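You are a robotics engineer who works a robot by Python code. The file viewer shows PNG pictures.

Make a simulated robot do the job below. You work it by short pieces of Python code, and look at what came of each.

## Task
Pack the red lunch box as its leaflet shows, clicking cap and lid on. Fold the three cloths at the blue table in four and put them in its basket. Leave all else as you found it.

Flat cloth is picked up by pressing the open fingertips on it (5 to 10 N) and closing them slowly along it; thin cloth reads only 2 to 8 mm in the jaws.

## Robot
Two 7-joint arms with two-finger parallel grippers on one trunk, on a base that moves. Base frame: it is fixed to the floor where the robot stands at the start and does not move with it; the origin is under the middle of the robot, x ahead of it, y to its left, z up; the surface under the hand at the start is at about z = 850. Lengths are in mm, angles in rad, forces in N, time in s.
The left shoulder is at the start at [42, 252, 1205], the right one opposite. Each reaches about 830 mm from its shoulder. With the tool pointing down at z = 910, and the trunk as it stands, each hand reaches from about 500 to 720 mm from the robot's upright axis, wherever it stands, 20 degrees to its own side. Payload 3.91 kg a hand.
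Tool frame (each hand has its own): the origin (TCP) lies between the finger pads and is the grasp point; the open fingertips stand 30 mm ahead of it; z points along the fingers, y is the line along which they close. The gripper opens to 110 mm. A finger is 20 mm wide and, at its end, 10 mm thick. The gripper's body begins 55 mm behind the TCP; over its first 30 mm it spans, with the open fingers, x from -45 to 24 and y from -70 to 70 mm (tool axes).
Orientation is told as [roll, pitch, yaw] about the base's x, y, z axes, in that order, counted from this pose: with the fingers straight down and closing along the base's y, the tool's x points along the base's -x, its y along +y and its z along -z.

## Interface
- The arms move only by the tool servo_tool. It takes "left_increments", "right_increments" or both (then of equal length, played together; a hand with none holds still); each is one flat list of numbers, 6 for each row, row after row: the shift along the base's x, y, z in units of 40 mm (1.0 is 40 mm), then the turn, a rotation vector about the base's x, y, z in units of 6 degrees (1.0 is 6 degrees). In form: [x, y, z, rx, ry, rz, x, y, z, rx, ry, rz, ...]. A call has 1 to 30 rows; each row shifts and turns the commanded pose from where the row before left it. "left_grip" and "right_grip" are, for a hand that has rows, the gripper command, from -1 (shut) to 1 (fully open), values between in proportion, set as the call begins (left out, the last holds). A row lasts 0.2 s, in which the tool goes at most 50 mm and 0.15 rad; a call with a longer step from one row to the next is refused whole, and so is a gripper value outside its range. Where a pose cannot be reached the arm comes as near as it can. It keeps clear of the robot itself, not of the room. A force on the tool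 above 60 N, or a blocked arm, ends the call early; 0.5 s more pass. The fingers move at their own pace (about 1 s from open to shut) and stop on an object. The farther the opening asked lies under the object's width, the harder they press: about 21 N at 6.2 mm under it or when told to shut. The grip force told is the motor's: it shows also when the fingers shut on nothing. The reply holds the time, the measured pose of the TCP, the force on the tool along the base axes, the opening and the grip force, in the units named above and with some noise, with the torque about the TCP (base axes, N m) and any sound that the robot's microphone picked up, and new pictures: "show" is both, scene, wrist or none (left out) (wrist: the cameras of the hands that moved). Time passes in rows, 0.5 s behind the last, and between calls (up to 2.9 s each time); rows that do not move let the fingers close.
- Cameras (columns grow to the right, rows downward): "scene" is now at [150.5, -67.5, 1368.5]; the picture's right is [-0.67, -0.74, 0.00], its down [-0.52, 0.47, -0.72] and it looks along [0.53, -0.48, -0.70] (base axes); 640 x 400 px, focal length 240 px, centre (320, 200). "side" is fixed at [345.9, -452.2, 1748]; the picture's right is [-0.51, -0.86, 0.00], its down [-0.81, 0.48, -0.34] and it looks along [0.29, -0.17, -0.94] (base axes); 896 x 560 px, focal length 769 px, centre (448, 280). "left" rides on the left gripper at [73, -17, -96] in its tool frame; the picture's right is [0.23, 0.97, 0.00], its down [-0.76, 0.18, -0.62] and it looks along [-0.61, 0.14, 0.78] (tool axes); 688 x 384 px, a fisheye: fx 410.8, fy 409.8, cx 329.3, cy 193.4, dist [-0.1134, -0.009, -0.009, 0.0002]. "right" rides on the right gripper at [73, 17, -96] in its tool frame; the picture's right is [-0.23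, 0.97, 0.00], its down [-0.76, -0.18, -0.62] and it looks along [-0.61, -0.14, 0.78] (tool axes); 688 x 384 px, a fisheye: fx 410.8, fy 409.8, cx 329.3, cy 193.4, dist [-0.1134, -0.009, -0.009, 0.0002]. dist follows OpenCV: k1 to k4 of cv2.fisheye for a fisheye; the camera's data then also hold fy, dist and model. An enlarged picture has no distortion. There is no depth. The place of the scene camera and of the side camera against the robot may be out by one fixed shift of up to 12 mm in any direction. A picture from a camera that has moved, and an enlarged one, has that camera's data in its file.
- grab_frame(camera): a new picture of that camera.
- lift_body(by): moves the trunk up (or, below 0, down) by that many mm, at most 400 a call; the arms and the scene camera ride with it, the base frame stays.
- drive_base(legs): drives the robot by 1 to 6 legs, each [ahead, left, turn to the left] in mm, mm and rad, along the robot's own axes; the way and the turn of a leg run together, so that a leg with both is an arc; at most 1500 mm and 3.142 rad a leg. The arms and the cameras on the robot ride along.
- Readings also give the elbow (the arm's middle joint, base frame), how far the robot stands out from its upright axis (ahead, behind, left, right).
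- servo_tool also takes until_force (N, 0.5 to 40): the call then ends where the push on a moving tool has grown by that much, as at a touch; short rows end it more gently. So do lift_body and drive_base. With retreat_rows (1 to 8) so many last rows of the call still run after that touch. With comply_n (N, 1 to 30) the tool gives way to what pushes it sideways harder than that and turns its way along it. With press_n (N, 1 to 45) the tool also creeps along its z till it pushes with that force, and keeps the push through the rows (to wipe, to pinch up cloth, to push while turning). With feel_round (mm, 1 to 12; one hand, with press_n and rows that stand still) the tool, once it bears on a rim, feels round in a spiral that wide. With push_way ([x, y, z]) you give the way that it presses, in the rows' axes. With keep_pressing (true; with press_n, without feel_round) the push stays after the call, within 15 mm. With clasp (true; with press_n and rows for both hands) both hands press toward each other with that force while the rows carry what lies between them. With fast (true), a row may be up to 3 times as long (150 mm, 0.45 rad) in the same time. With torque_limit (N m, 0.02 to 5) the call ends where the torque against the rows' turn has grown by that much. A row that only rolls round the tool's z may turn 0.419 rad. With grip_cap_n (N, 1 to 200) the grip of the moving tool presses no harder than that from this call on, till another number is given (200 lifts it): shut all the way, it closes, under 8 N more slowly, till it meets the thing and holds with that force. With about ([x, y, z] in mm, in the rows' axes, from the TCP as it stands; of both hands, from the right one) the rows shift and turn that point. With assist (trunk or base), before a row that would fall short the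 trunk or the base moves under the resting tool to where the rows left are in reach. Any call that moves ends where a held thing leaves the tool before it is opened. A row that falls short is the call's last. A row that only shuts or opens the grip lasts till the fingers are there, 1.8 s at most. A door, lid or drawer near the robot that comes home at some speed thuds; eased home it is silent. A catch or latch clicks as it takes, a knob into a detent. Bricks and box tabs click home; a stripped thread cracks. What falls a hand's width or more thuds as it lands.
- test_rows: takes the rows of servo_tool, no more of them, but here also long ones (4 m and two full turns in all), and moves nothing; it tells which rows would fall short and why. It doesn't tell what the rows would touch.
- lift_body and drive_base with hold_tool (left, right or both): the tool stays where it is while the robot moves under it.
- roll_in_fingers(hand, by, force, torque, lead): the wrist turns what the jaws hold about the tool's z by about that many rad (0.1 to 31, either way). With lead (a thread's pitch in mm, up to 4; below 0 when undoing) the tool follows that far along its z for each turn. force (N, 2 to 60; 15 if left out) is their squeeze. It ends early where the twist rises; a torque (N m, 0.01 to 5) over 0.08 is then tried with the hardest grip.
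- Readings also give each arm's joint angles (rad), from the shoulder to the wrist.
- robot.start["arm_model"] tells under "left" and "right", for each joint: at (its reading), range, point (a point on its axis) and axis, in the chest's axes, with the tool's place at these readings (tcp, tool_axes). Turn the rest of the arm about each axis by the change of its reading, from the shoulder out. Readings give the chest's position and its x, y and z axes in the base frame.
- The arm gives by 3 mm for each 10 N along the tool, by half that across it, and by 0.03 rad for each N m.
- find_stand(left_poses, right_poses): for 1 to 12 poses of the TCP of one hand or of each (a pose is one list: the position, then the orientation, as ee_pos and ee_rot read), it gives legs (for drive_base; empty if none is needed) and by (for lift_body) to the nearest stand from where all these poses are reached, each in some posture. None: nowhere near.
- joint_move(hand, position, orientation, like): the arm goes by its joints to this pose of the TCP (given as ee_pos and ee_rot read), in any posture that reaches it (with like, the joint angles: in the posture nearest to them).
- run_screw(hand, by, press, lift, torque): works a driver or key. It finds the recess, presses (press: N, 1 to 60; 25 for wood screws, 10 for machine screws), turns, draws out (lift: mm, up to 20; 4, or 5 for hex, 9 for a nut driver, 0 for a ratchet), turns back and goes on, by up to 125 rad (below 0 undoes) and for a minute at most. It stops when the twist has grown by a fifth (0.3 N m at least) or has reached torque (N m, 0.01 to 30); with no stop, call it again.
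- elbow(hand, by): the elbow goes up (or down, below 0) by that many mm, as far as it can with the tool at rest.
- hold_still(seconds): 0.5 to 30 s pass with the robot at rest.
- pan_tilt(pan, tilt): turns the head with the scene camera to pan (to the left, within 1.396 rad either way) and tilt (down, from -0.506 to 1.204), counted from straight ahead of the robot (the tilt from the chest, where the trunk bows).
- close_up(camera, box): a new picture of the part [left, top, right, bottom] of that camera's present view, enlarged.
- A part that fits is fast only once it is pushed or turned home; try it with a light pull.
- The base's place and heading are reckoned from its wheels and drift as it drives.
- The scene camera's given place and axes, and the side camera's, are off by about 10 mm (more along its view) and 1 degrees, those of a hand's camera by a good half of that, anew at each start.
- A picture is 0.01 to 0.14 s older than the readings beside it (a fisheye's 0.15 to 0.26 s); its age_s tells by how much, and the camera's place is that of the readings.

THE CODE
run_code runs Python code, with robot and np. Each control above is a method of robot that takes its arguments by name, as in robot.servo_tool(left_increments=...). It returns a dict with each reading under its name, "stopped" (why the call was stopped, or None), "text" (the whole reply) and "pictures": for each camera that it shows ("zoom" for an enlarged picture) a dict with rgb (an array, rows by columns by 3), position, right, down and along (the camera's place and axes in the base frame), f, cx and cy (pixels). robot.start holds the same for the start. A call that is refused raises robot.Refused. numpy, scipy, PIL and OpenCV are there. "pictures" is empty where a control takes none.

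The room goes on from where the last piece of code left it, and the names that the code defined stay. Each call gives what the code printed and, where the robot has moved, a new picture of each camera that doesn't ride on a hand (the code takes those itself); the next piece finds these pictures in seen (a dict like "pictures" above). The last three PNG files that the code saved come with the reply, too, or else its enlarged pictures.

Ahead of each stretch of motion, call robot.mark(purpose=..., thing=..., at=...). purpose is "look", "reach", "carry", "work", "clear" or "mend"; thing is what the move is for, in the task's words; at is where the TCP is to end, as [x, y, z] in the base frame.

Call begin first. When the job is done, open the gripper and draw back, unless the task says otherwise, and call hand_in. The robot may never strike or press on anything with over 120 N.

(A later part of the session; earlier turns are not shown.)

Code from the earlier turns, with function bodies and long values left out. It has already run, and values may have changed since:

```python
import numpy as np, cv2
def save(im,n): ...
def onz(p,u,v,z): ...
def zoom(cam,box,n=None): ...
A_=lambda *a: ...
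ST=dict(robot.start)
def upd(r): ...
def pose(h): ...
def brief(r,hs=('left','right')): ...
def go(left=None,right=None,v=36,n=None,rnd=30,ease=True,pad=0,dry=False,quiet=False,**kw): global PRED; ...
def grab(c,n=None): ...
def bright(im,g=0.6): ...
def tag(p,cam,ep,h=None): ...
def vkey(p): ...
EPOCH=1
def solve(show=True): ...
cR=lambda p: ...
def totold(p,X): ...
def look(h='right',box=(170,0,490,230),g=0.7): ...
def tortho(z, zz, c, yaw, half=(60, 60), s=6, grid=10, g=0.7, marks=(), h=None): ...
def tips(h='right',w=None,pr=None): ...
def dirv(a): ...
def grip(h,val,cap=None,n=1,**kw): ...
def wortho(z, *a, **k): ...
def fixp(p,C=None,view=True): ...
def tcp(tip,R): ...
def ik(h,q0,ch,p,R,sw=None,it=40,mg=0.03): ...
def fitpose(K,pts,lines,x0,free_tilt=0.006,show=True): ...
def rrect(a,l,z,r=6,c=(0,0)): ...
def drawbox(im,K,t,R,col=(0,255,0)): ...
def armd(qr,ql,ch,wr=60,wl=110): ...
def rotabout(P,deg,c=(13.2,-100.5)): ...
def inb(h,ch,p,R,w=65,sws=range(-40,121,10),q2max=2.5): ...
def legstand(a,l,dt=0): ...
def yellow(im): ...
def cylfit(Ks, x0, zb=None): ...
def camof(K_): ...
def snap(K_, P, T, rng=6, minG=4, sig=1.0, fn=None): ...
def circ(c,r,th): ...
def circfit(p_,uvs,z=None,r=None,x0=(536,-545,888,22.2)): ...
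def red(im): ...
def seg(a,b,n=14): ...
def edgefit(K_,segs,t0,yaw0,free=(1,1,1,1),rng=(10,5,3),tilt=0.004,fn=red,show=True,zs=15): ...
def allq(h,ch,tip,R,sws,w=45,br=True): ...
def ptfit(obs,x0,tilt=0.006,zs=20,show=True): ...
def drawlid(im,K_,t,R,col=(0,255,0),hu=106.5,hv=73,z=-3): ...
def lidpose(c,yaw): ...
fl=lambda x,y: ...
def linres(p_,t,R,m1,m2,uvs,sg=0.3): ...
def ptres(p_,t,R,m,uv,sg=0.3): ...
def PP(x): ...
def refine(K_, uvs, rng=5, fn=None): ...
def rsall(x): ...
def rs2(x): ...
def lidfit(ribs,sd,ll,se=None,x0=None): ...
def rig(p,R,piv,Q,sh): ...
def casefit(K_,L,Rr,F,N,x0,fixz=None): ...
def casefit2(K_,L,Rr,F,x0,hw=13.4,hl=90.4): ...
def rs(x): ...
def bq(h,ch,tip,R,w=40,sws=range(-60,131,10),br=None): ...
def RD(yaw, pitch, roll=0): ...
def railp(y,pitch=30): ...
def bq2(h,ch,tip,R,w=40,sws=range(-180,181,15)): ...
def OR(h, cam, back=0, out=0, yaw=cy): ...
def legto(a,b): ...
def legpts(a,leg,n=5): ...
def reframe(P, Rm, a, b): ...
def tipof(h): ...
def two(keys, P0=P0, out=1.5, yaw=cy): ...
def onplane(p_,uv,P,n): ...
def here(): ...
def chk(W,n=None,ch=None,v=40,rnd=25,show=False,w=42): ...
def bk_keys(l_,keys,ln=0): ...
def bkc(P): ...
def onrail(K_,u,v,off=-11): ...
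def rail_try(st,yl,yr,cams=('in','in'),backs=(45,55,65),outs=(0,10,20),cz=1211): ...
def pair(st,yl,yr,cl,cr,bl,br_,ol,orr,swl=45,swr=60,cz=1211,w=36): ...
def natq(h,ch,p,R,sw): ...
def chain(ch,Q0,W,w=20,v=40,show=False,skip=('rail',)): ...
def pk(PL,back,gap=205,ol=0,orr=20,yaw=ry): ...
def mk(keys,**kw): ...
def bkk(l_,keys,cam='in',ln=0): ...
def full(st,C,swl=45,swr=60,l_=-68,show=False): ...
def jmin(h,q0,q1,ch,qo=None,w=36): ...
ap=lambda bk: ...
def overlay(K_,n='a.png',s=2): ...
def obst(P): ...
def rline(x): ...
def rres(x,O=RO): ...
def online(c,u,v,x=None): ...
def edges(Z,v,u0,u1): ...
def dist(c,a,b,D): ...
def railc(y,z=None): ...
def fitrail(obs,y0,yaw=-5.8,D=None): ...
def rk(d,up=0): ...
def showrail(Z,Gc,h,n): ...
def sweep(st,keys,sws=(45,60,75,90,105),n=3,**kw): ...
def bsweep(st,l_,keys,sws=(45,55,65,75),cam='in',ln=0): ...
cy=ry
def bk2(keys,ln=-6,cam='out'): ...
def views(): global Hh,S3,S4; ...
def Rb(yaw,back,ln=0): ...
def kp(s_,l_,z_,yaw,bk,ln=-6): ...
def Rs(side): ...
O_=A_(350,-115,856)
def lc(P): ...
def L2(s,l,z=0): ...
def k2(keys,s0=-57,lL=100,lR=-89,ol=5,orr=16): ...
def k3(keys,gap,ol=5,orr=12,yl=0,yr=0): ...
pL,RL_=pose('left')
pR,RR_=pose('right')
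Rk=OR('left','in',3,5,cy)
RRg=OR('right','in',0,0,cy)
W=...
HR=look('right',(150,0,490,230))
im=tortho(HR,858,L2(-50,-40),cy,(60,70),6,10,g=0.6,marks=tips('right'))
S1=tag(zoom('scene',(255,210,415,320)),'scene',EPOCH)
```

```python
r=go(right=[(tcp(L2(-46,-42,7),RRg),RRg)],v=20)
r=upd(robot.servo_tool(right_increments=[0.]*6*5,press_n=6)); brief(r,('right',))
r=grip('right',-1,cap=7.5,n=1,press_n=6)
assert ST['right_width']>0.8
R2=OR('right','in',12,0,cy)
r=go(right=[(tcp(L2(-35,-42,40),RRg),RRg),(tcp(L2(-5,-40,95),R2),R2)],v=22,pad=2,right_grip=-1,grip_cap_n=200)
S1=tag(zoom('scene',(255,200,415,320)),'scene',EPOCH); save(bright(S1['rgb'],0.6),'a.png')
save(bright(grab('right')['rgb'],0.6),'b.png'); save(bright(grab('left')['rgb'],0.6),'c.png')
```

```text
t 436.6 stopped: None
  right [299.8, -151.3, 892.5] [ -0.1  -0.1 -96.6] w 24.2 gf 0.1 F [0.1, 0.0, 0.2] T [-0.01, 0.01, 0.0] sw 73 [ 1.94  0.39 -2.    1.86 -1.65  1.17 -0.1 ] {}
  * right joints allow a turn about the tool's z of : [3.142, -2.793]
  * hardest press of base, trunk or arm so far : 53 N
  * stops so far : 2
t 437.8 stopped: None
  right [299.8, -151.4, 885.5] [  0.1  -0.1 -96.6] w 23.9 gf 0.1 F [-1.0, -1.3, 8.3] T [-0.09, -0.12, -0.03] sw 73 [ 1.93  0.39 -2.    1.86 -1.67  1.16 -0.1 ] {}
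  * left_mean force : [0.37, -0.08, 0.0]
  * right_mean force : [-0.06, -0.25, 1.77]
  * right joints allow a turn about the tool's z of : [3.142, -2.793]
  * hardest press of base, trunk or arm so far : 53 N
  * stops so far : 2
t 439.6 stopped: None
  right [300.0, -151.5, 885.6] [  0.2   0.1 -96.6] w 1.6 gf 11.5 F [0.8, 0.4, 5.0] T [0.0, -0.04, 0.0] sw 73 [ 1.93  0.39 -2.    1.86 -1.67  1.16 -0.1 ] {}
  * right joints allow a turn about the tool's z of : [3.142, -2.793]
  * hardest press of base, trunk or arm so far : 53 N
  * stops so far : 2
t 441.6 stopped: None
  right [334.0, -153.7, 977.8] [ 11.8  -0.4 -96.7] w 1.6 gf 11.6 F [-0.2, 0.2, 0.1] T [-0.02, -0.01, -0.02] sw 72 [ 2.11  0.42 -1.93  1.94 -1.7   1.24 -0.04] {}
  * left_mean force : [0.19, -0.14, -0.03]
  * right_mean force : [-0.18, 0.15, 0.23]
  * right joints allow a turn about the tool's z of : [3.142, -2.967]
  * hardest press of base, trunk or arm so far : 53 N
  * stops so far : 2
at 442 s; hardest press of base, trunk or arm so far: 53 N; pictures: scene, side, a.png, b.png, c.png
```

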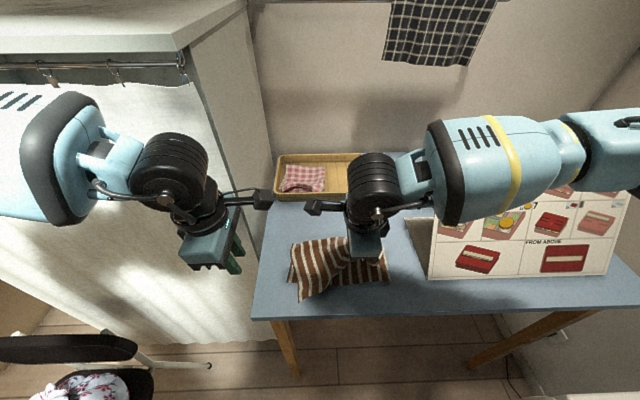

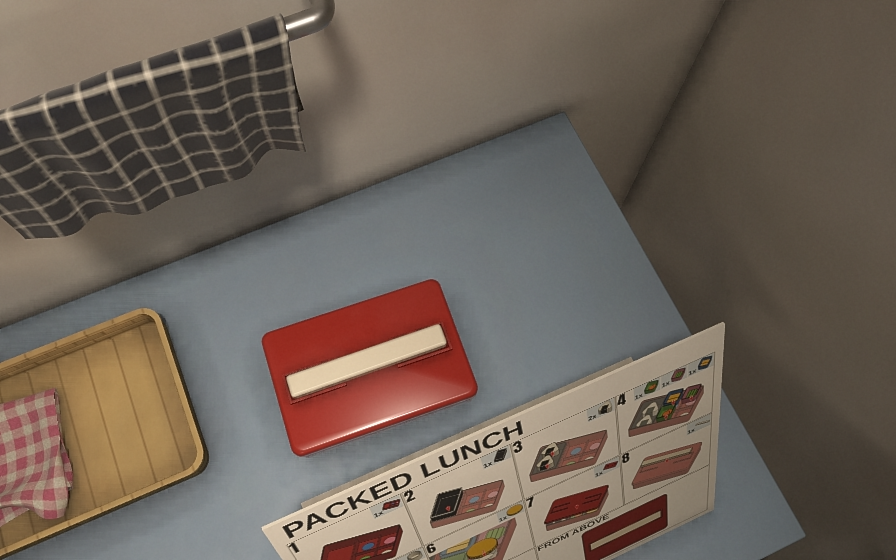

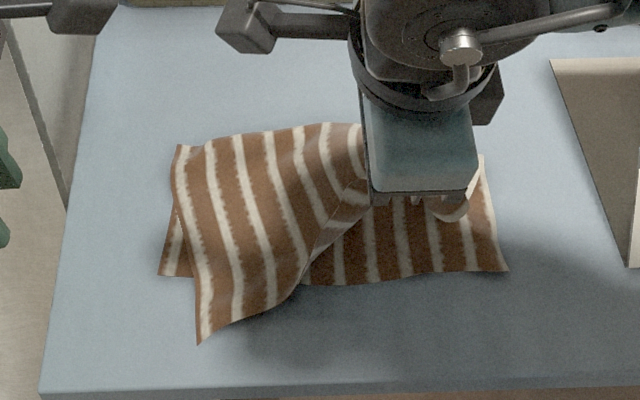

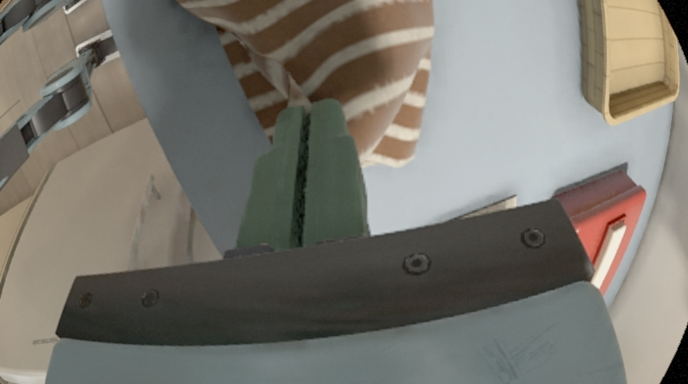

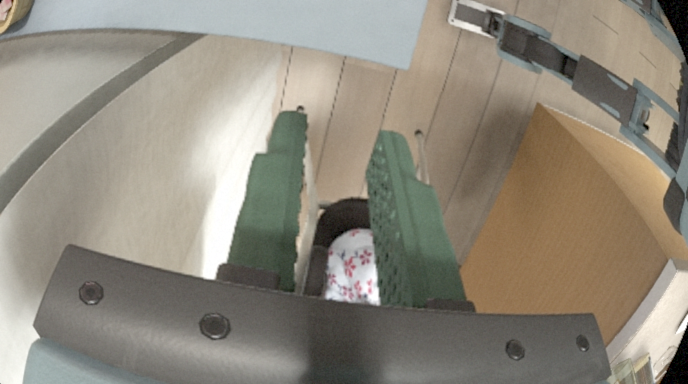

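```python
S2=tag(zoom('scene',(345,232,405,288)),'scene',EPOCH); save(bright(S2['rgb'],0.5),'a.png')
im=tortho(S1,857,O_,cy,(110,170),3,20,g=0.6); save(im,'b.png')
H=look('right',(170,0,470,230)); save(bright(H['rgb'],0.6),'c.png')
```

```text
at 442 s; hardest press of base, trunk or arm so far: 53 N; pictures: a.png, b.png, c.png
```

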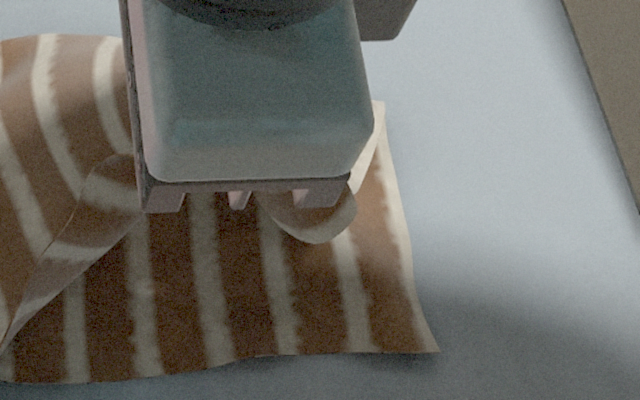

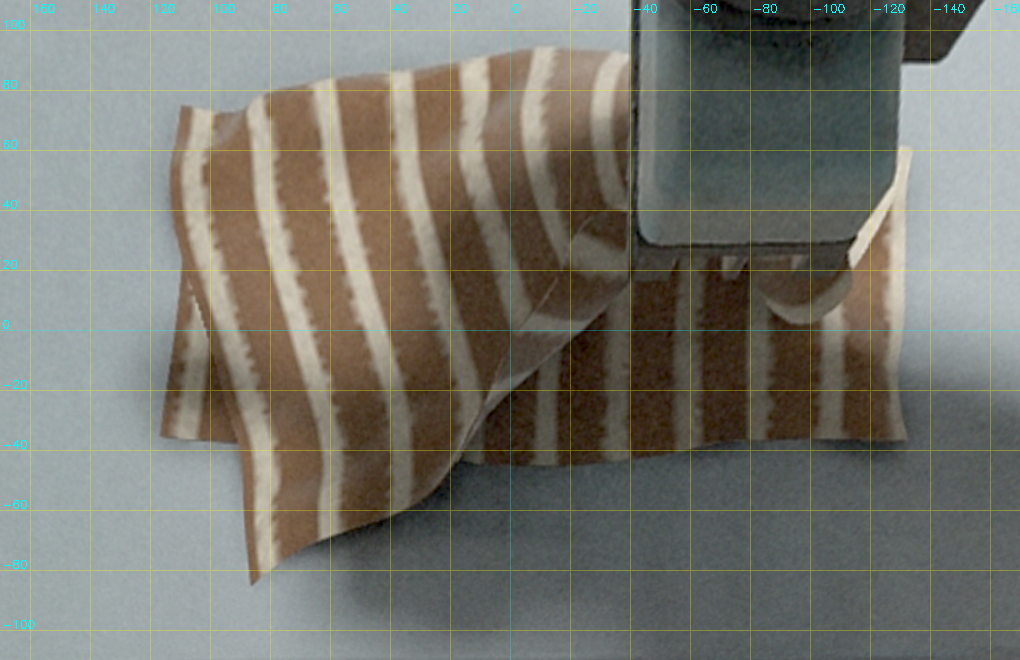

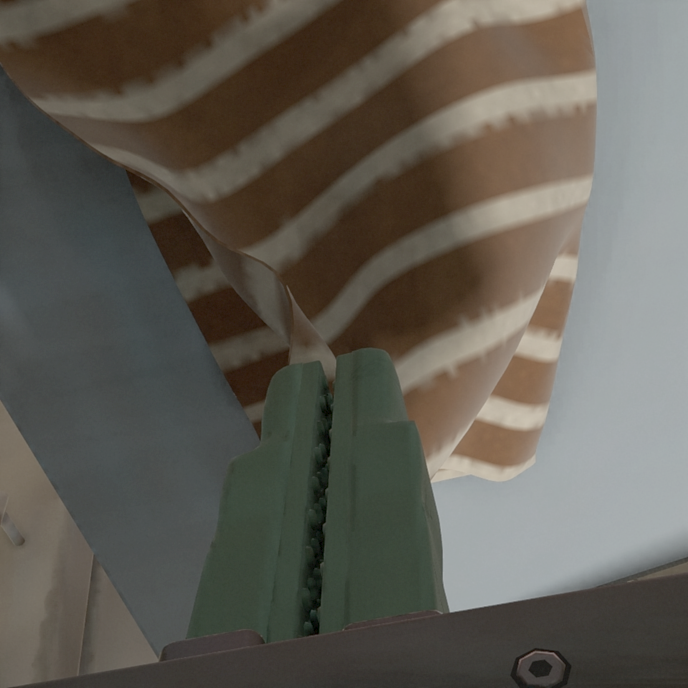

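```python
R3=OR('right','in',25,0,cy)
W={'right':[(tcp(L2(70,-40,115),OR('right','in',18,0,cy)),OR('right','in',18,0,cy)),(tcp(L2(150,-42,70),R3),R3),(tcp(L2(178,-42,22),R3),R3)]}
Q=chk(W,w=24,v=28)
r=go(**W,v=28,pad=1)
S1=tag(zoom('scene',(255,190,415,310)),'scene',EPOCH); save(bright(S1['rgb'],0.6),'a.png')
save(bright(grab('right')['rgb'],0.6),'b.png')
```

```text
right n 10 err 0 min {'self': 67, 'leaf': 54} jm 0.58 end [ 1.9   0.24 -1.99  1.28 -1.89  0.98 -0.35] sw 70
  arms 45
t 444.7 stopped: None
  right [508.6, -175.4, 904.3] [ 24.9   0.1 -96.2] w 1.6 gf 11.8 F [-0.1, 0.4, 0.6] T [-0.05, 0.04, -0.03] sw 71 [ 1.9   0.24 -1.98  1.28 -1.89  0.98 -0.35] {'leaf': 53, 'self': 67}
  * right joints allow a turn about the tool's z of : [3.84, -2.618]
  * hardest press of base, trunk or arm so far : 53 N
  * stops so far : 2
at 445 s; hardest press of base, trunk or arm so far: 53 N; pictures: scene, side, a.png, b.png
```

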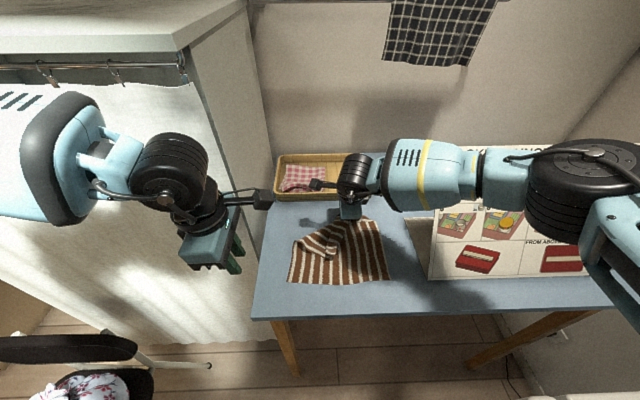

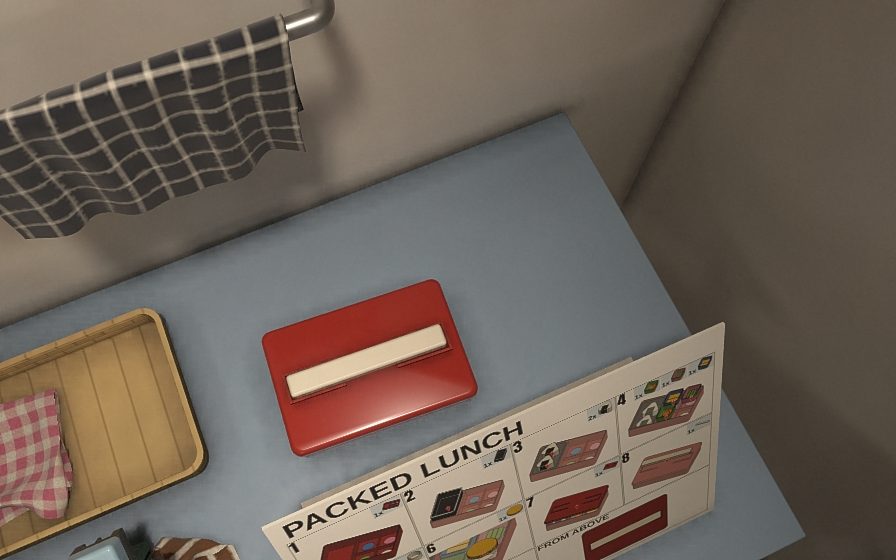

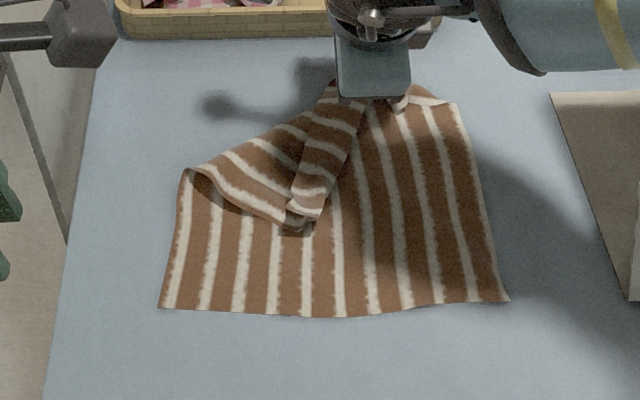

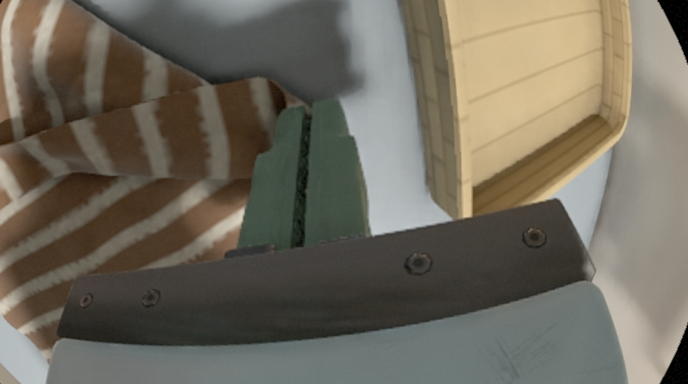

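```python
cL=lc(onz(camof(S1),158,308,856)); cR=lc(onz(camof(S1),511,301,856)); print(cL,cR)
r=grip('right',30/55-1)
RLg=OR('left','in',0,5,cy+6); RRg=OR('right','in',0,7,cy-8)
pR,RR_=pose('right')
PL=(cL[0]+17,cL[1]-14); PR=(cR[0]+17,cR[1]+15)
W={'left':[(tcp(L2(PL[0]-10,PL[1]+25,80),RLg),RLg),(tcp(L2(*PL,35),RLg),RLg)],'right':[(pR+A_(-5,0,45),RR_),(tcp(L2(40,-100,70),RRg),RRg),(tcp(L2(*PR,35),RRg),RRg)]}
Q=chk(W,w=28,v=34)
r=go(**W,v=34,pad=1,left_grip=26/55-1,right_grip=26/55-1)
HR=look('right',(150,0,490,230)); im=tortho(HR,856,L2(*PR),cy,(50,50),6,10,g=0.6,marks=tips('right'))
HL=look('left',(170,0,510,230)); im2=tortho(HL,854,L2(*PL),cy,(50,50),6,10,g=0.6,marks=tips('left')); save(np.hstack([im2,im]),'a.png')
S4=tag(zoom('side',(100,480,280,560)),'side',EPOCH); save(bright(S4['rgb'],0.7),'b.png')
S1=tag(zoom('scene',(255,190,415,310)),'scene',EPOCH); save(bright(S1['rgb'],0.6),'c.png')
```

```text
[-35. 116.   0.] [ -34. -134.    0.]
t 445.5 stopped: None
  right [508.6, -175.4, 904.3] [ 24.9   0.1 -96.2] w 29.7 gf 0.0 F [0.1, 0.4, 0.6] T [-0.04, 0.04, -0.03] sw 71 [ 1.9   0.24 -1.98  1.28 -1.89  0.98 -0.35] {'leaf': 53, 'self': 67}
  * left_mean force : [0.13, -0.1, -0.01]
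  * right_mean force : [-0.01, 0.34, 0.61]
  * right joints allow a turn about the tool's z of : [3.84, -2.618]
  * hardest press of base, trunk or arm so far : 53 N
  * stops so far : 2
left n 9 err 0 min {'cab': 46} jm 0.38 end [ 2.1   0.36 -2.11  1.81 -1.48  0.99 -0.08] sw 64
right n 9 err 0 min {'leaf': 29, 'self': 68} jm 0.60 end [ 1.96  0.7  -1.94  1.92 -1.61  1.12 -0.23] sw 76
  arms 43
t 448.0 stopped: None
  left [343.4, -8.6, 920.6] [ 0.   5.1 89.3] w 27.1 gf 0.1 F [0.0, -0.4, 0.0] T [0.05, 0.0, -0.01] sw 64 [ 2.1   0.37 -2.11  1.82 -1.48  0.99 -0.09] {'cab': 51}
  right [319.0, -234.4, 922.0] [   0.     6.7 -104.6] w 25.5 gf 0.1 F [0.1, 0.0, 0.2] T [0.0, 0.01, -0.01] sw 76 [ 1.96  0.7  -1.94  1.92 -1.61  1.13 -0.22] {'leaf': 29}
  * left joints allow a turn about the tool's z of : [2.793, -3.316]
  * right joints allow a turn about the tool's z of : [3.142, -2.793]
  * hardest press of base, trunk or arm so far : 53 N
  * stops so far : 2
at 448 s; hardest press of base, trunk or arm so far: 53 N; pictures: scene, side, a.png, b.png, c.png
```

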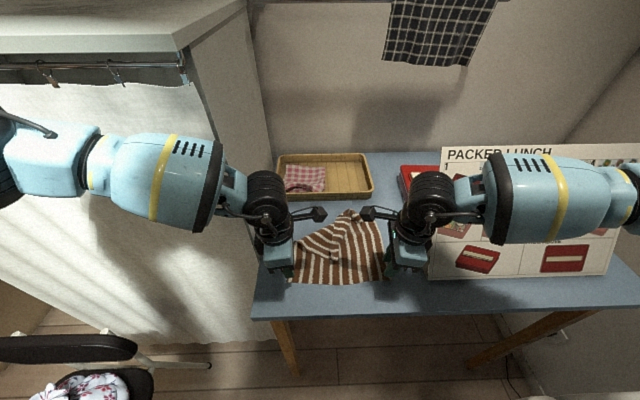

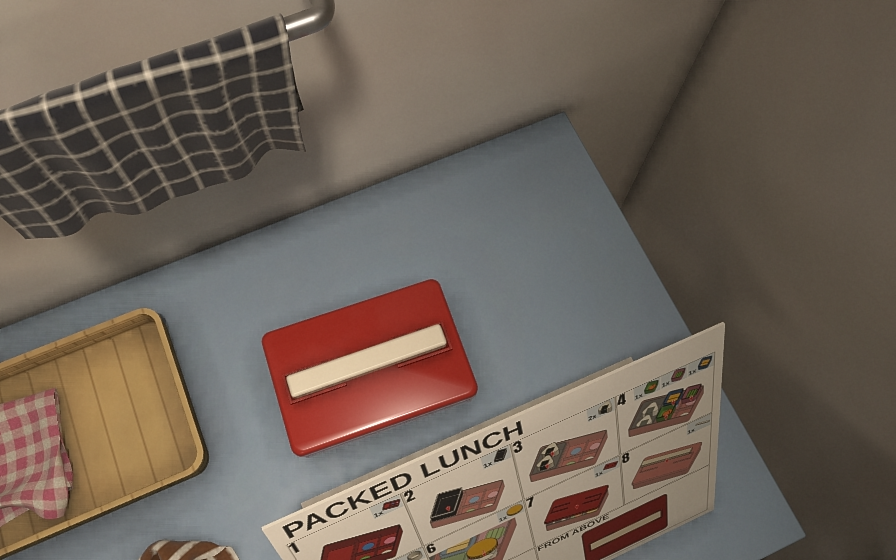

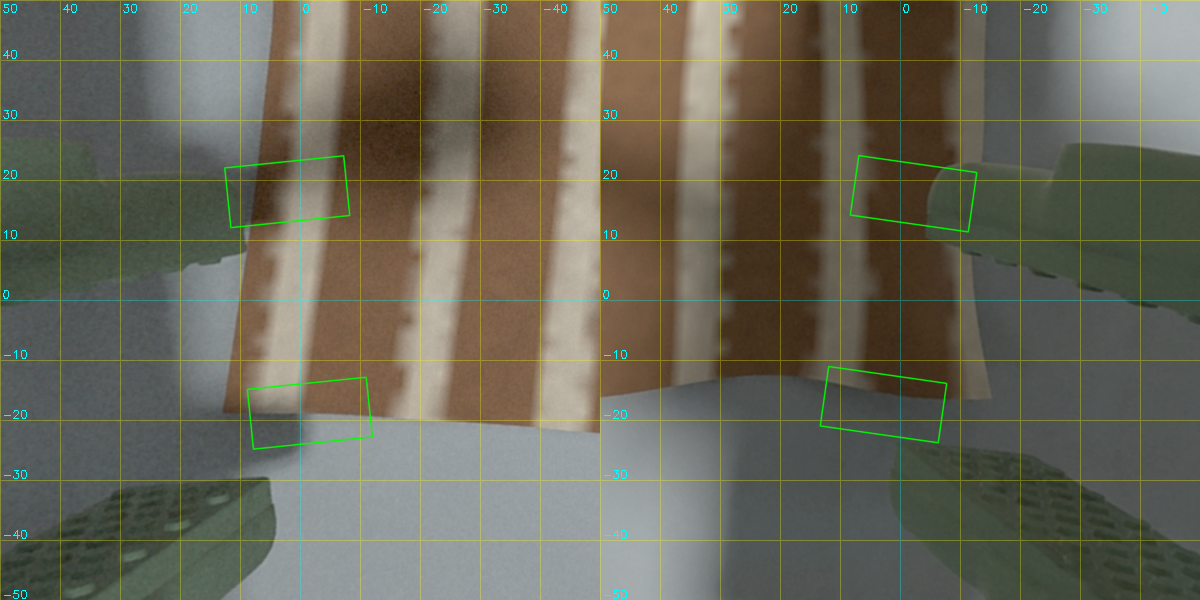

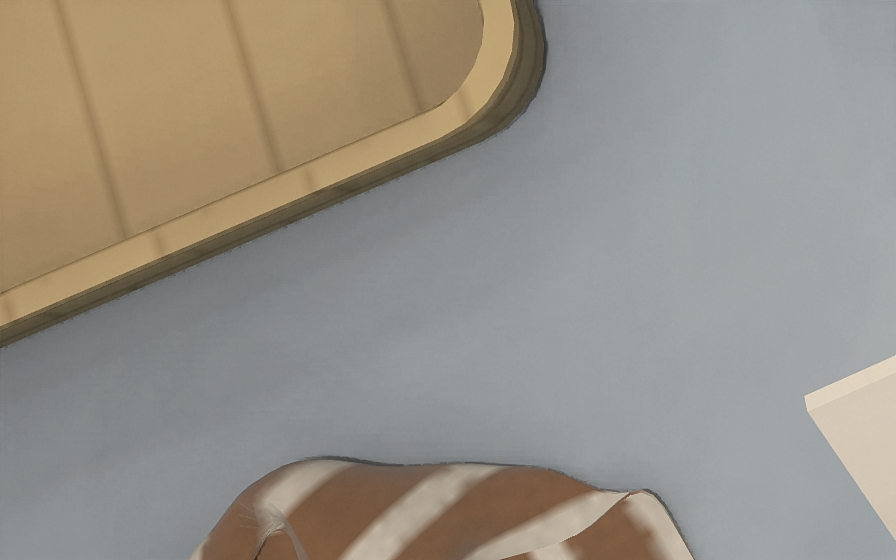

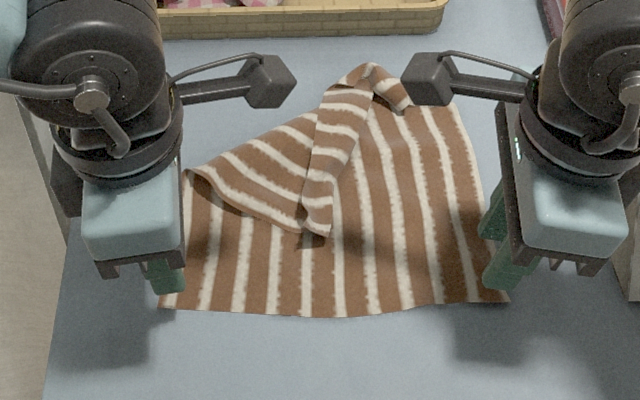

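```python
PL2=(PL[0]+1,PL[1]-3); PR2=(PR[0]+3,PR[1]-1)
r=go(left=[(tcp(L2(*PL2,5),RLg),RLg)],right=[(tcp(L2(*PR2,7),RRg),RRg)],v=20)
r=upd(robot.servo_tool(left_increments=[0.]*30,right_increments=[0.]*30,press_n=6)); brief(r)
r=upd(robot.servo_tool(left_increments=[0.]*6,right_increments=[0.]*6,left_grip=-1,right_grip=-1,grip_cap_n=7.5,press_n=6)); brief(r)
gap=np.linalg.norm((tipof('left')-tipof('right'))[:2]); print(gap,lc(tipof('left')),lc(tipof('right')))
save(bright(look('left')['rgb'],0.6),'a.png'); save(bright(look('right')['rgb'],0.6),'b.png')
```

```text
t 449.1 stopped: None
  left [344.8, -11.9, 890.8] [ 0.   5.1 89.8] w 27.1 gf 0.1 F [0.1, 0.3, -0.2] T [-0.04, 0.01, -0.01] sw 64 [ 2.04  0.34 -2.13  1.78 -1.53  0.96 -0.07] {'cab': 48, 'self': 78}
  right [321.7, -236.6, 892.2] [   0.     7.2 -104.6] w 25.5 gf 0.0 F [0.1, 0.0, 0.0] T [-0.01, 0.02, 0.0] sw 75 [ 1.92  0.68 -1.98  1.88 -1.65  1.07 -0.23] {'leaf': 22}
  * left joints allow a turn about the tool's z of : [2.793, -3.142]
  * right joints allow a turn about the tool's z of : [3.142, -2.618]
  * hardest press of base, trunk or arm so far : 53 N
  * stops so far : 2
t 450.7 stopped: None
  left [343.8, -14.0, 882.7] [-0.2  5.2 89.8] w 25.3 gf 1.0 F [-0.3, 0.5, 7.8] T [0.1, 0.09, -0.01] sw 64 [ 2.02  0.33 -2.13  1.76 -1.55  0.95 -0.06] {'cab': 49, 'self': 77}
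  right [322.4, -235.9, 886.5] [ 1.000e-01  7.200e+00 -1.047e+02] w 25.5 gf 0.0 F [-0.3, -0.6, 7.5] T [-0.05, 0.07, 0.0] sw 75 [ 1.91  0.67 -1.98  1.87 -1.66  1.06 -0.23] {'leaf': 23}
  * left_mean force : [0.28, 0.16, 2.89]
  * right_mean force : [-0.39, -0.39, 4.07]
  * left joints allow a turn about the tool's z of : [2.793, -3.142]
  * right joints allow a turn about the tool's z of : [3.142, -2.618]
  * hardest press of base, trunk or arm so far : 53 N
  * stops so far : 2
t 452.8 stopped: None
  left [344.7, -13.8, 883.0] [-0.2  5.1 89.7] w 0.0 gf 5.1 F [0.1, -1.0, 6.6] T [0.04, 0.03, 0.0] sw 64 [ 2.02  0.33 -2.13  1.76 -1.55  0.95 -0.06] {'cab': 49, 'self': 77}
  right [322.6, -234.6, 886.6] [   0.     7.4 -104.5] w 2.1 gf 11.3 F [-0.3, 1.4, 6.0] T [0.03, 0.03, -0.01] sw 75 [ 1.91  0.67 -1.98  1.87 -1.66  1.06 -0.24] {'leaf': 24}
  * left joints allow a turn about the tool's z of : [2.793, -3.142]
  * right joints allow a turn about the tool's z of : [3.142, -2.618]
  * hardest press of base, trunk or arm so far : 53 N
  * stops so far : 2
215.4435393906038 [-16.  97.  -3.] [ -13. -118.    1.]
at 453 s; hardest press of base, trunk or arm so far: 53 N; pictures: scene, side, a.png, b.png
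```

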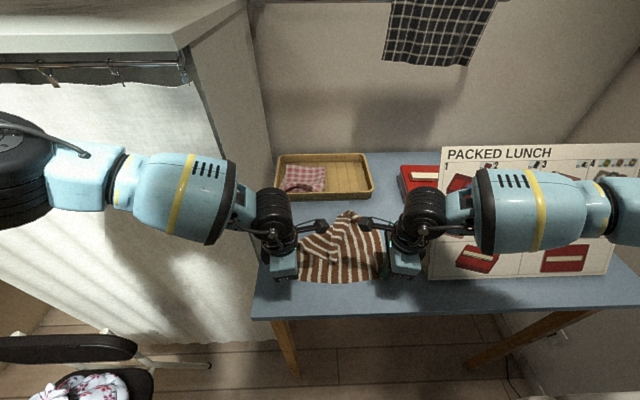

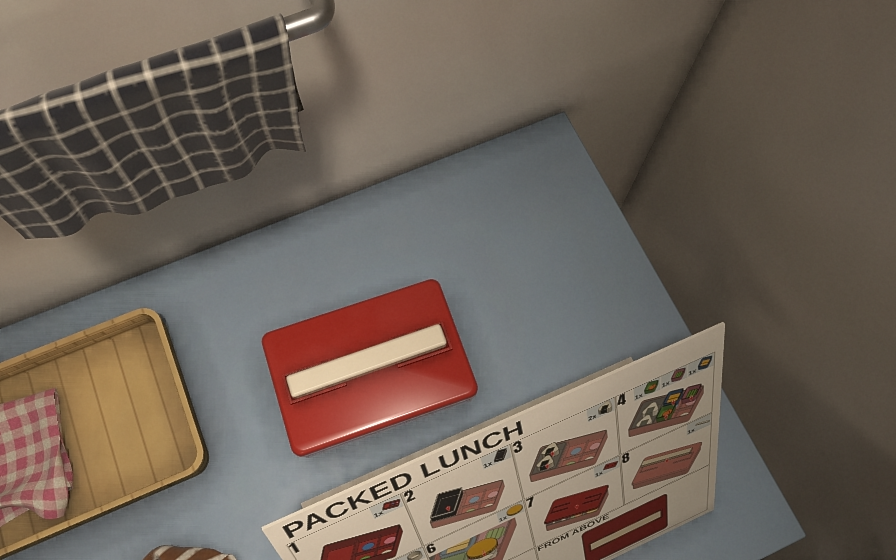

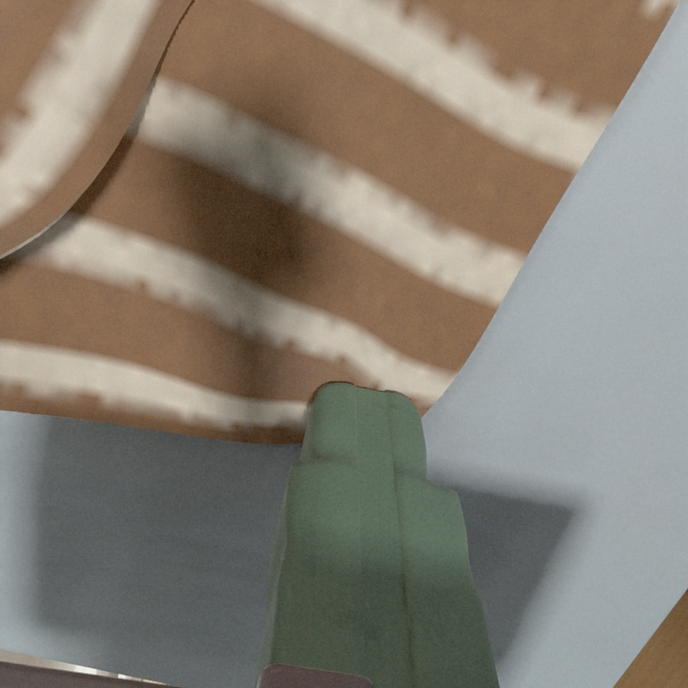

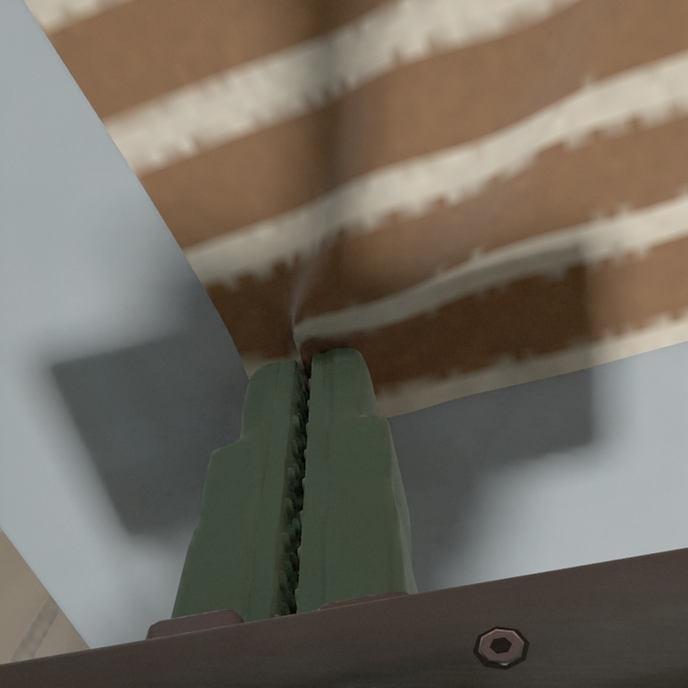

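```python
RLg=OR('left','in',0,0,cy+8)
robot.mark(purpose='mend',thing='brown cloth',at=[345,-16,883])
W={'left':[(tcp(L2(-16,96,18),RLg),RLg)]}; Q=chk(W,w=28)
r=go(**W,n=2,pad=2,left_grip=30/55-1)
HL=look('left',(170,0,510,230)); im2=tortho(HL,854,L2(-16,96),cy,(50,50),6,10,g=0.6,marks=tips('left')); save(im2,'a.png'); save(bright(HL['rgb'],0.6),'b.png')
```

```text
left n 3 err 0 min {'cab': 46, 'self': 70} jm 0.44 end [ 2.07  0.28 -2.12  1.74 -1.48  1.05 -0.03] sw 63
  arms 26
t 453.7 stopped: None
  left [344.3, -16.6, 902.4] [ 0.2 -0.1 91.5] w 29.9 gf 0.0 F [0.3, -0.2, -0.3] T [0.02, 0.04, -0.01] sw 63 [ 2.06  0.28 -2.12  1.74 -1.48  1.06 -0.04] {'cab': 46, 'self': 70}
  * left_mean force : [0.12, -0.02, -0.08]
  * right_mean force : [-0.39, 0.74, 5.89]
  * left joints allow a turn about the tool's z of : [2.967, -3.142]
  * hardest press of base, trunk or arm so far : 53 N
  * stops so far : 2
at 454 s; hardest press of base, trunk or arm so far: 53 N; pictures: scene, side, a.png, b.png
```

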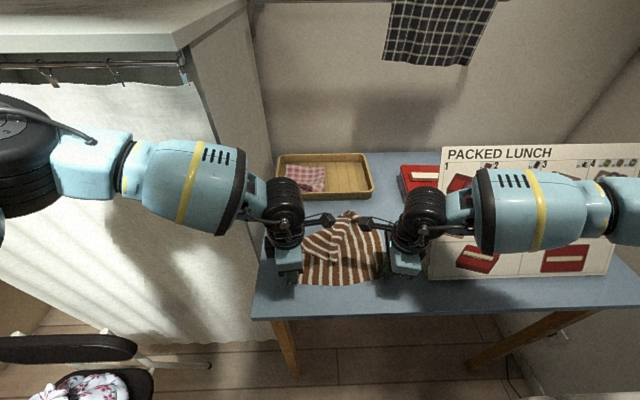

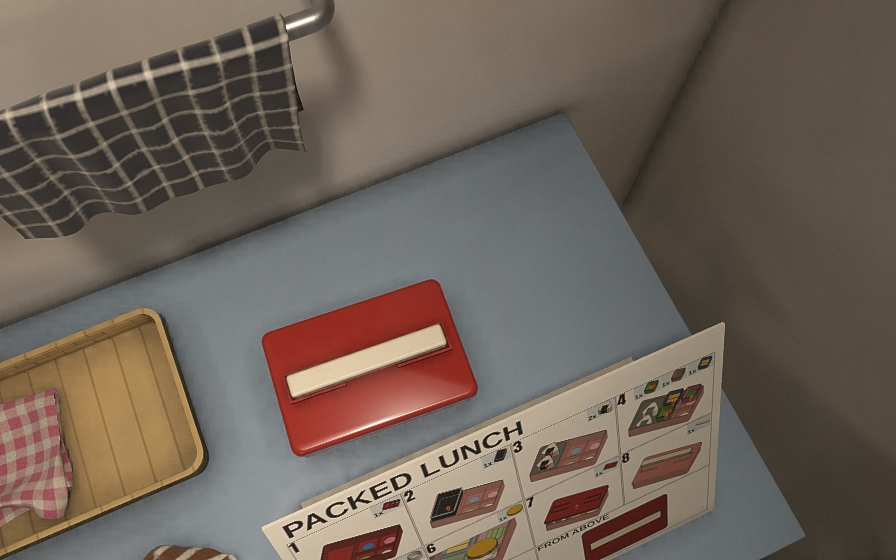

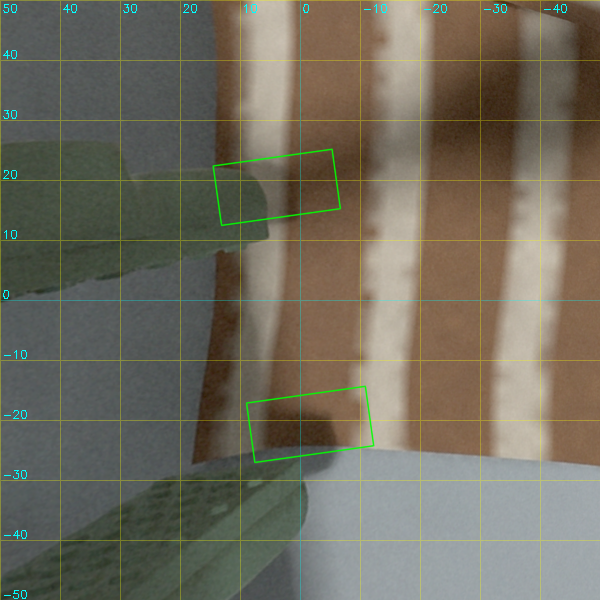

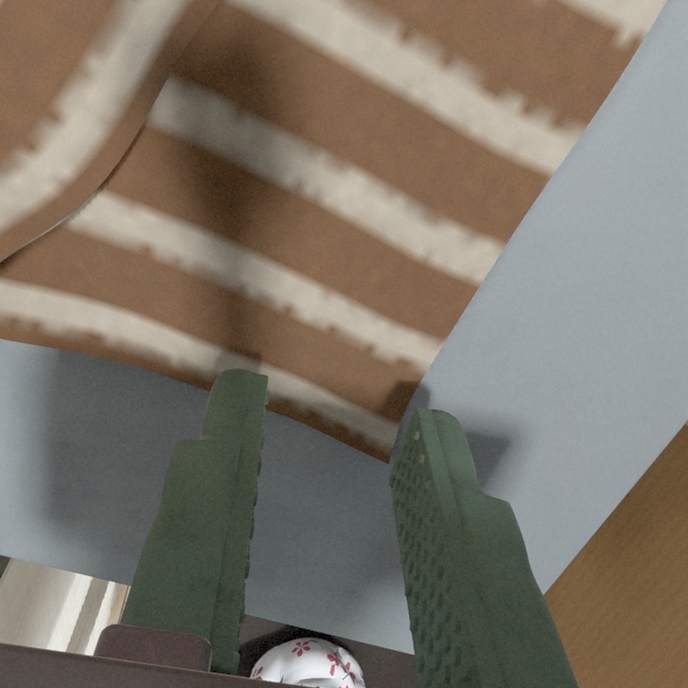

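```python
r=go(left=[(tcp(L2(-13,95,4),RLg),RLg)],n=2)
r=upd(robot.servo_tool(left_increments=[0.]*30,press_n=7)); brief(r,('left',))
r=grip('left',-1,cap=7.5,n=1,press_n=7)
save(bright(look('left')['rgb'],0.6),'a.png')
gap=np.linalg.norm((tipof('left')-tipof('right'))[:2]); print(gap,lc(tipof('left')),lc(tipof('right')))
```

```text
t 454.5 stopped: None
  left [348.7, -19.4, 889.5] [ 0.2 -0.1 91.4] w 29.9 gf 0.0 F [0.1, 0.0, 0.1] T [-0.01, 0.02, 0.0] sw 63 [ 2.04  0.26 -2.12  1.7  -1.49  1.04 -0.05] {'cab': 43, 'self': 69}
  * left joints allow a turn about the tool's z of : [2.967, -3.142]
  * hardest press of base, trunk or arm so far : 53 N
  * stops so far : 2
t 455.7 stopped: None
  left [348.4, -19.6, 882.2] [-0.1  0.1 91.4] w 29.9 gf 0.1 F [-0.4, 1.6, 9.7] T [0.08, 0.05, -0.02] sw 63 [ 2.02  0.26 -2.13  1.7  -1.51  1.03 -0.04] {'cab': 44, 'self': 69}
  * left_mean force : [-0.05, 0.25, 3.09]
  * right_mean force : [-0.14, 0.7, 5.89]
  * left joints allow a turn about the tool's z of : [2.967, -3.142]
  * hardest press of base, trunk or arm so far : 53 N
  * stops so far : 2
t 457.9 stopped: None
  left [348.5, -19.8, 882.3] [-0.3  0.4 91.2] w 2.3 gf 8.2 F [-0.1, -1.0, 6.3] T [0.03, -0.01, -0.01] sw 63 [ 2.02  0.26 -2.13  1.7  -1.52  1.03 -0.04] {'cab': 44, 'self': 69}
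  * left joints allow a turn about the tool's z of : [2.967, -3.142]
  * hardest press of base, trunk or arm so far : 53 N
  * stops so far : 2
212.618620165967 [-12.  94.  -4.] [ -13. -118.    1.]
at 458 s; hardest press of base, trunk or arm so far: 53 N; pictures: scene, side, a.png
```

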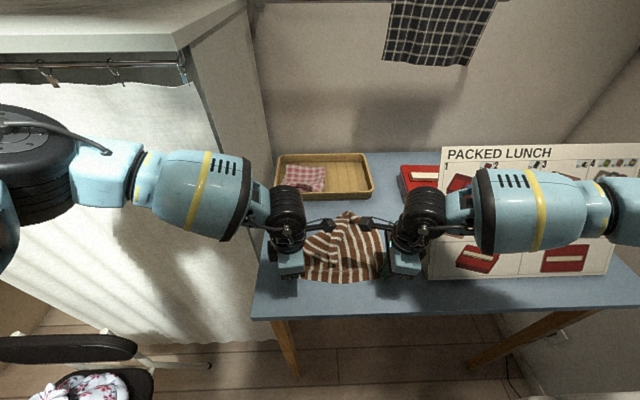

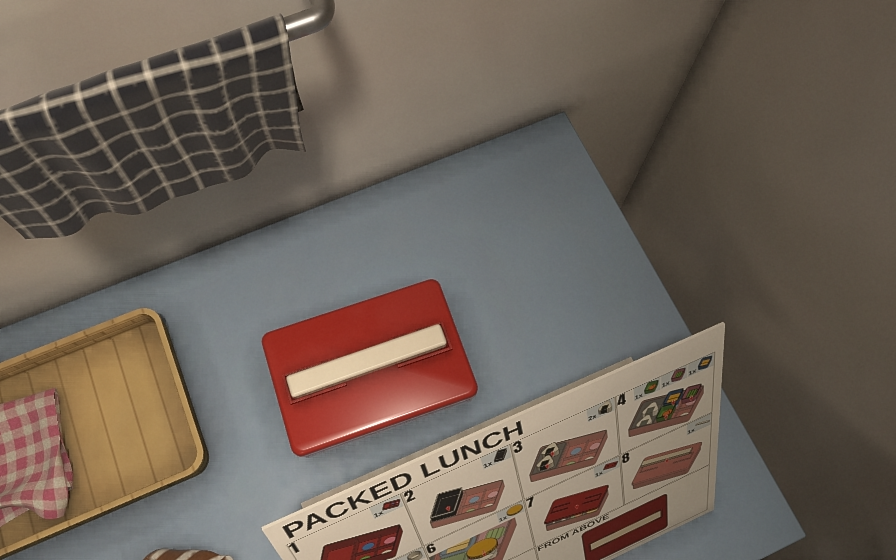

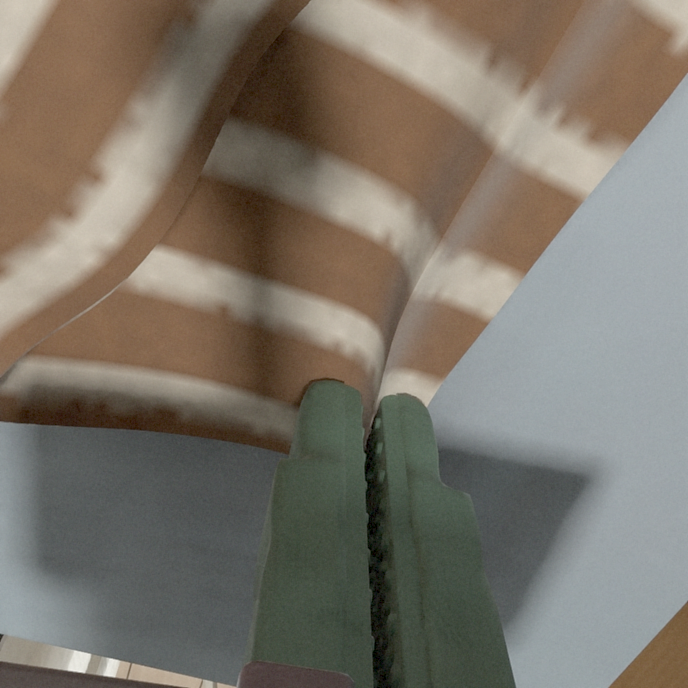

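```python
r=upd(robot.servo_tool(left_increments=[0,0,0.3,0,0,0],right_increments=[0,0,0.2,0,0,0],left_grip=-1,right_grip=-1,grip_cap_n=200)); brief(r)
W=k3([(-12,98,70,4,dict(ol=3,orr=9,yl=6,yr=-7)),(-25,103,200,8),(-55,103,290,10)],211,ol=5,orr=12,yl=2,yr=-2); Q=chk(W,w=3,v=32)
r=go(**W,v=32,pad=4)
S1=tag(zoom('scene',(235,160,435,310)),'scene',EPOCH); save(bright(S1['rgb'],0.6),'a.png')
save(bright(grab('left')['rgb'],0.7),'b.png'); save(bright(grab('right')['rgb'],0.7),'c.png')
```

```text
t 458.6 stopped: None
  left [347.8, -19.8, 890.8] [-0.2  0.3 91.2] w 2.3 gf 8.7 F [0.0, -0.5, 0.1] T [0.0, 0.02, -0.01] sw 64 [ 2.04  0.27 -2.12  1.71 -1.51  1.04 -0.04] {'cab': 44, 'self': 69}
  right [322.2, -235.5, 892.5] [-1.000e-01  7.300e+00 -1.045e+02] w 2.1 gf 11.7 F [0.2, 0.3, 0.1] T [0.02, 0.01, -0.02] sw 75 [ 1.92  0.68 -1.97  1.87 -1.65  1.07 -0.24] {'leaf': 22}
  * left joints allow a turn about the tool's z of : [2.967, -3.142]
  * right joints allow a turn about the tool's z of : [3.142, -2.618]
  * hardest press of base, trunk or arm so far : 53 N
  * stops so far : 2
left n 11 err 0 min {'cab': 42, 'self': 71} jm 0.41 end [ 2.56  0.49 -1.8   2.   -1.17  1.33 -0.1 ] sw 66
right n 11 err 0 min {'leaf': 26} jm 0.40 end [ 2.41  0.82 -1.66  2.12 -1.24  1.39 -0.26] sw 82
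  arms 27
t 461.6 stopped: None
  left [302.9, -3.0, 1175.9] [-9.6  4.9 84.8] w 2.3 gf 8.3 F [0.3, -0.5, -0.1] T [0.0, 0.05, -0.02] sw 66 [ 2.53  0.49 -1.8   1.99 -1.18  1.34 -0.11] {'cab': 74}
  right [277.1, -221.6, 1174.5] [ 10.2  11.7 -96.4] w 2.1 gf 11.3 F [0.2, 0.5, 0.0] T [0.0, 0.03, -0.02] sw 83 [ 2.38  0.82 -1.64  2.12 -1.25  1.4  -0.26] {}
  * left_mean force : [0.22, -0.52, -0.06]
  * right_mean force : [0.17, 0.55, 0.05]
  * left joints allow a turn about the tool's z of : [2.967, -3.316]
  * right joints allow a turn about the tool's z of : [3.491, -2.793]
  * hardest press of base, trunk or arm so far : 53 N
  * stops so far : 2
at 462 s; hardest press of base, trunk or arm so far: 53 N; pictures: scene, side, a.png, b.png, c.png
```

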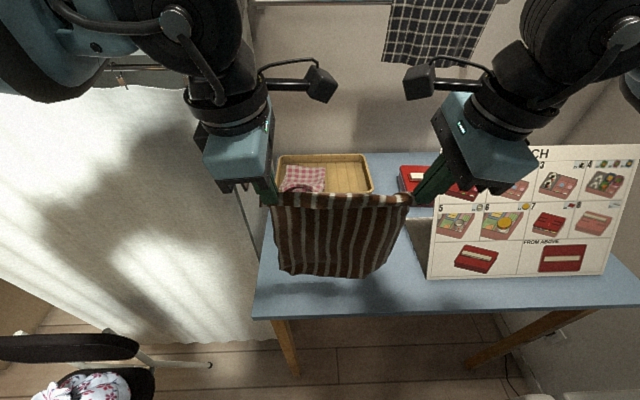

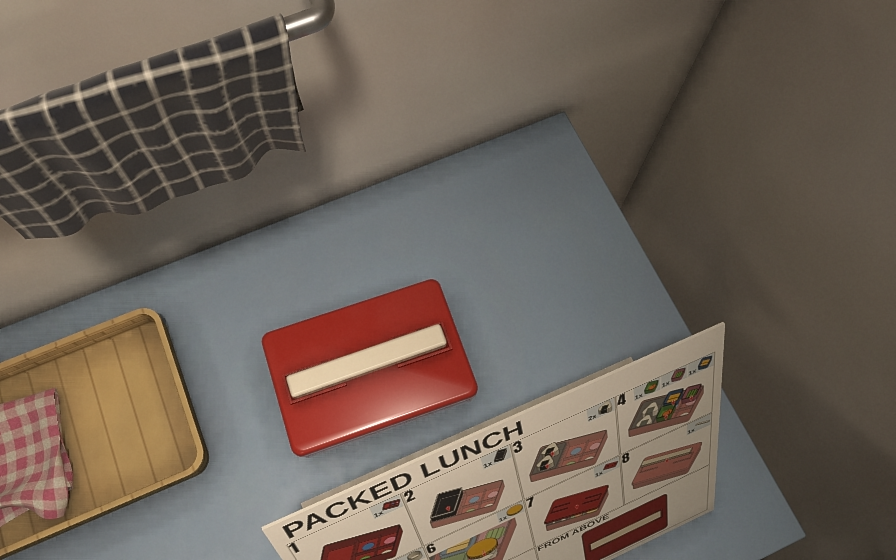

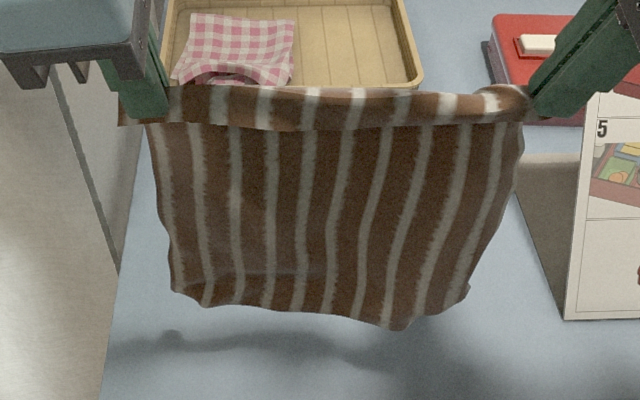

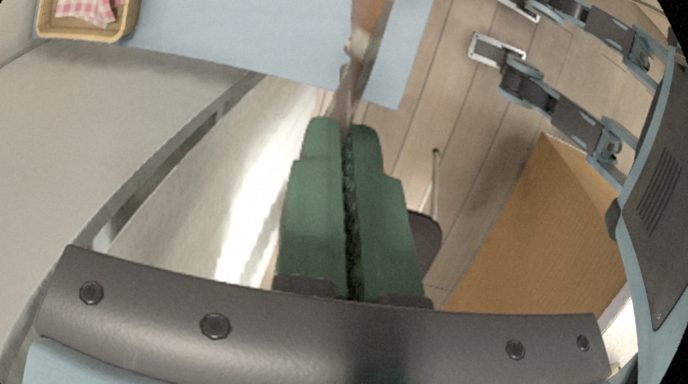

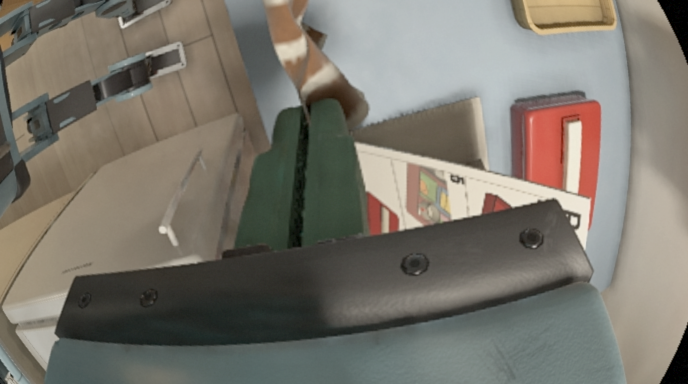

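```python
r=upd(robot.hold_still(seconds=0.7))
S2=tag(zoom('scene',(340,235,404,285)),'scene',EPOCH); save(bright(S2['rgb'],0.5),'a.png')
S3=tag(zoom('scene',(272,235,336,285)),'scene',EPOCH); save(bright(S3['rgb'],0.5),'b.png')
H=look('right',(240,0,400,150)); save(bright(H['rgb'],0.55),'c.png')
```

```text
at 465 s; hardest press of base, trunk or arm so far: 53 N; pictures: scene, side, a.png, b.png, c.png
```

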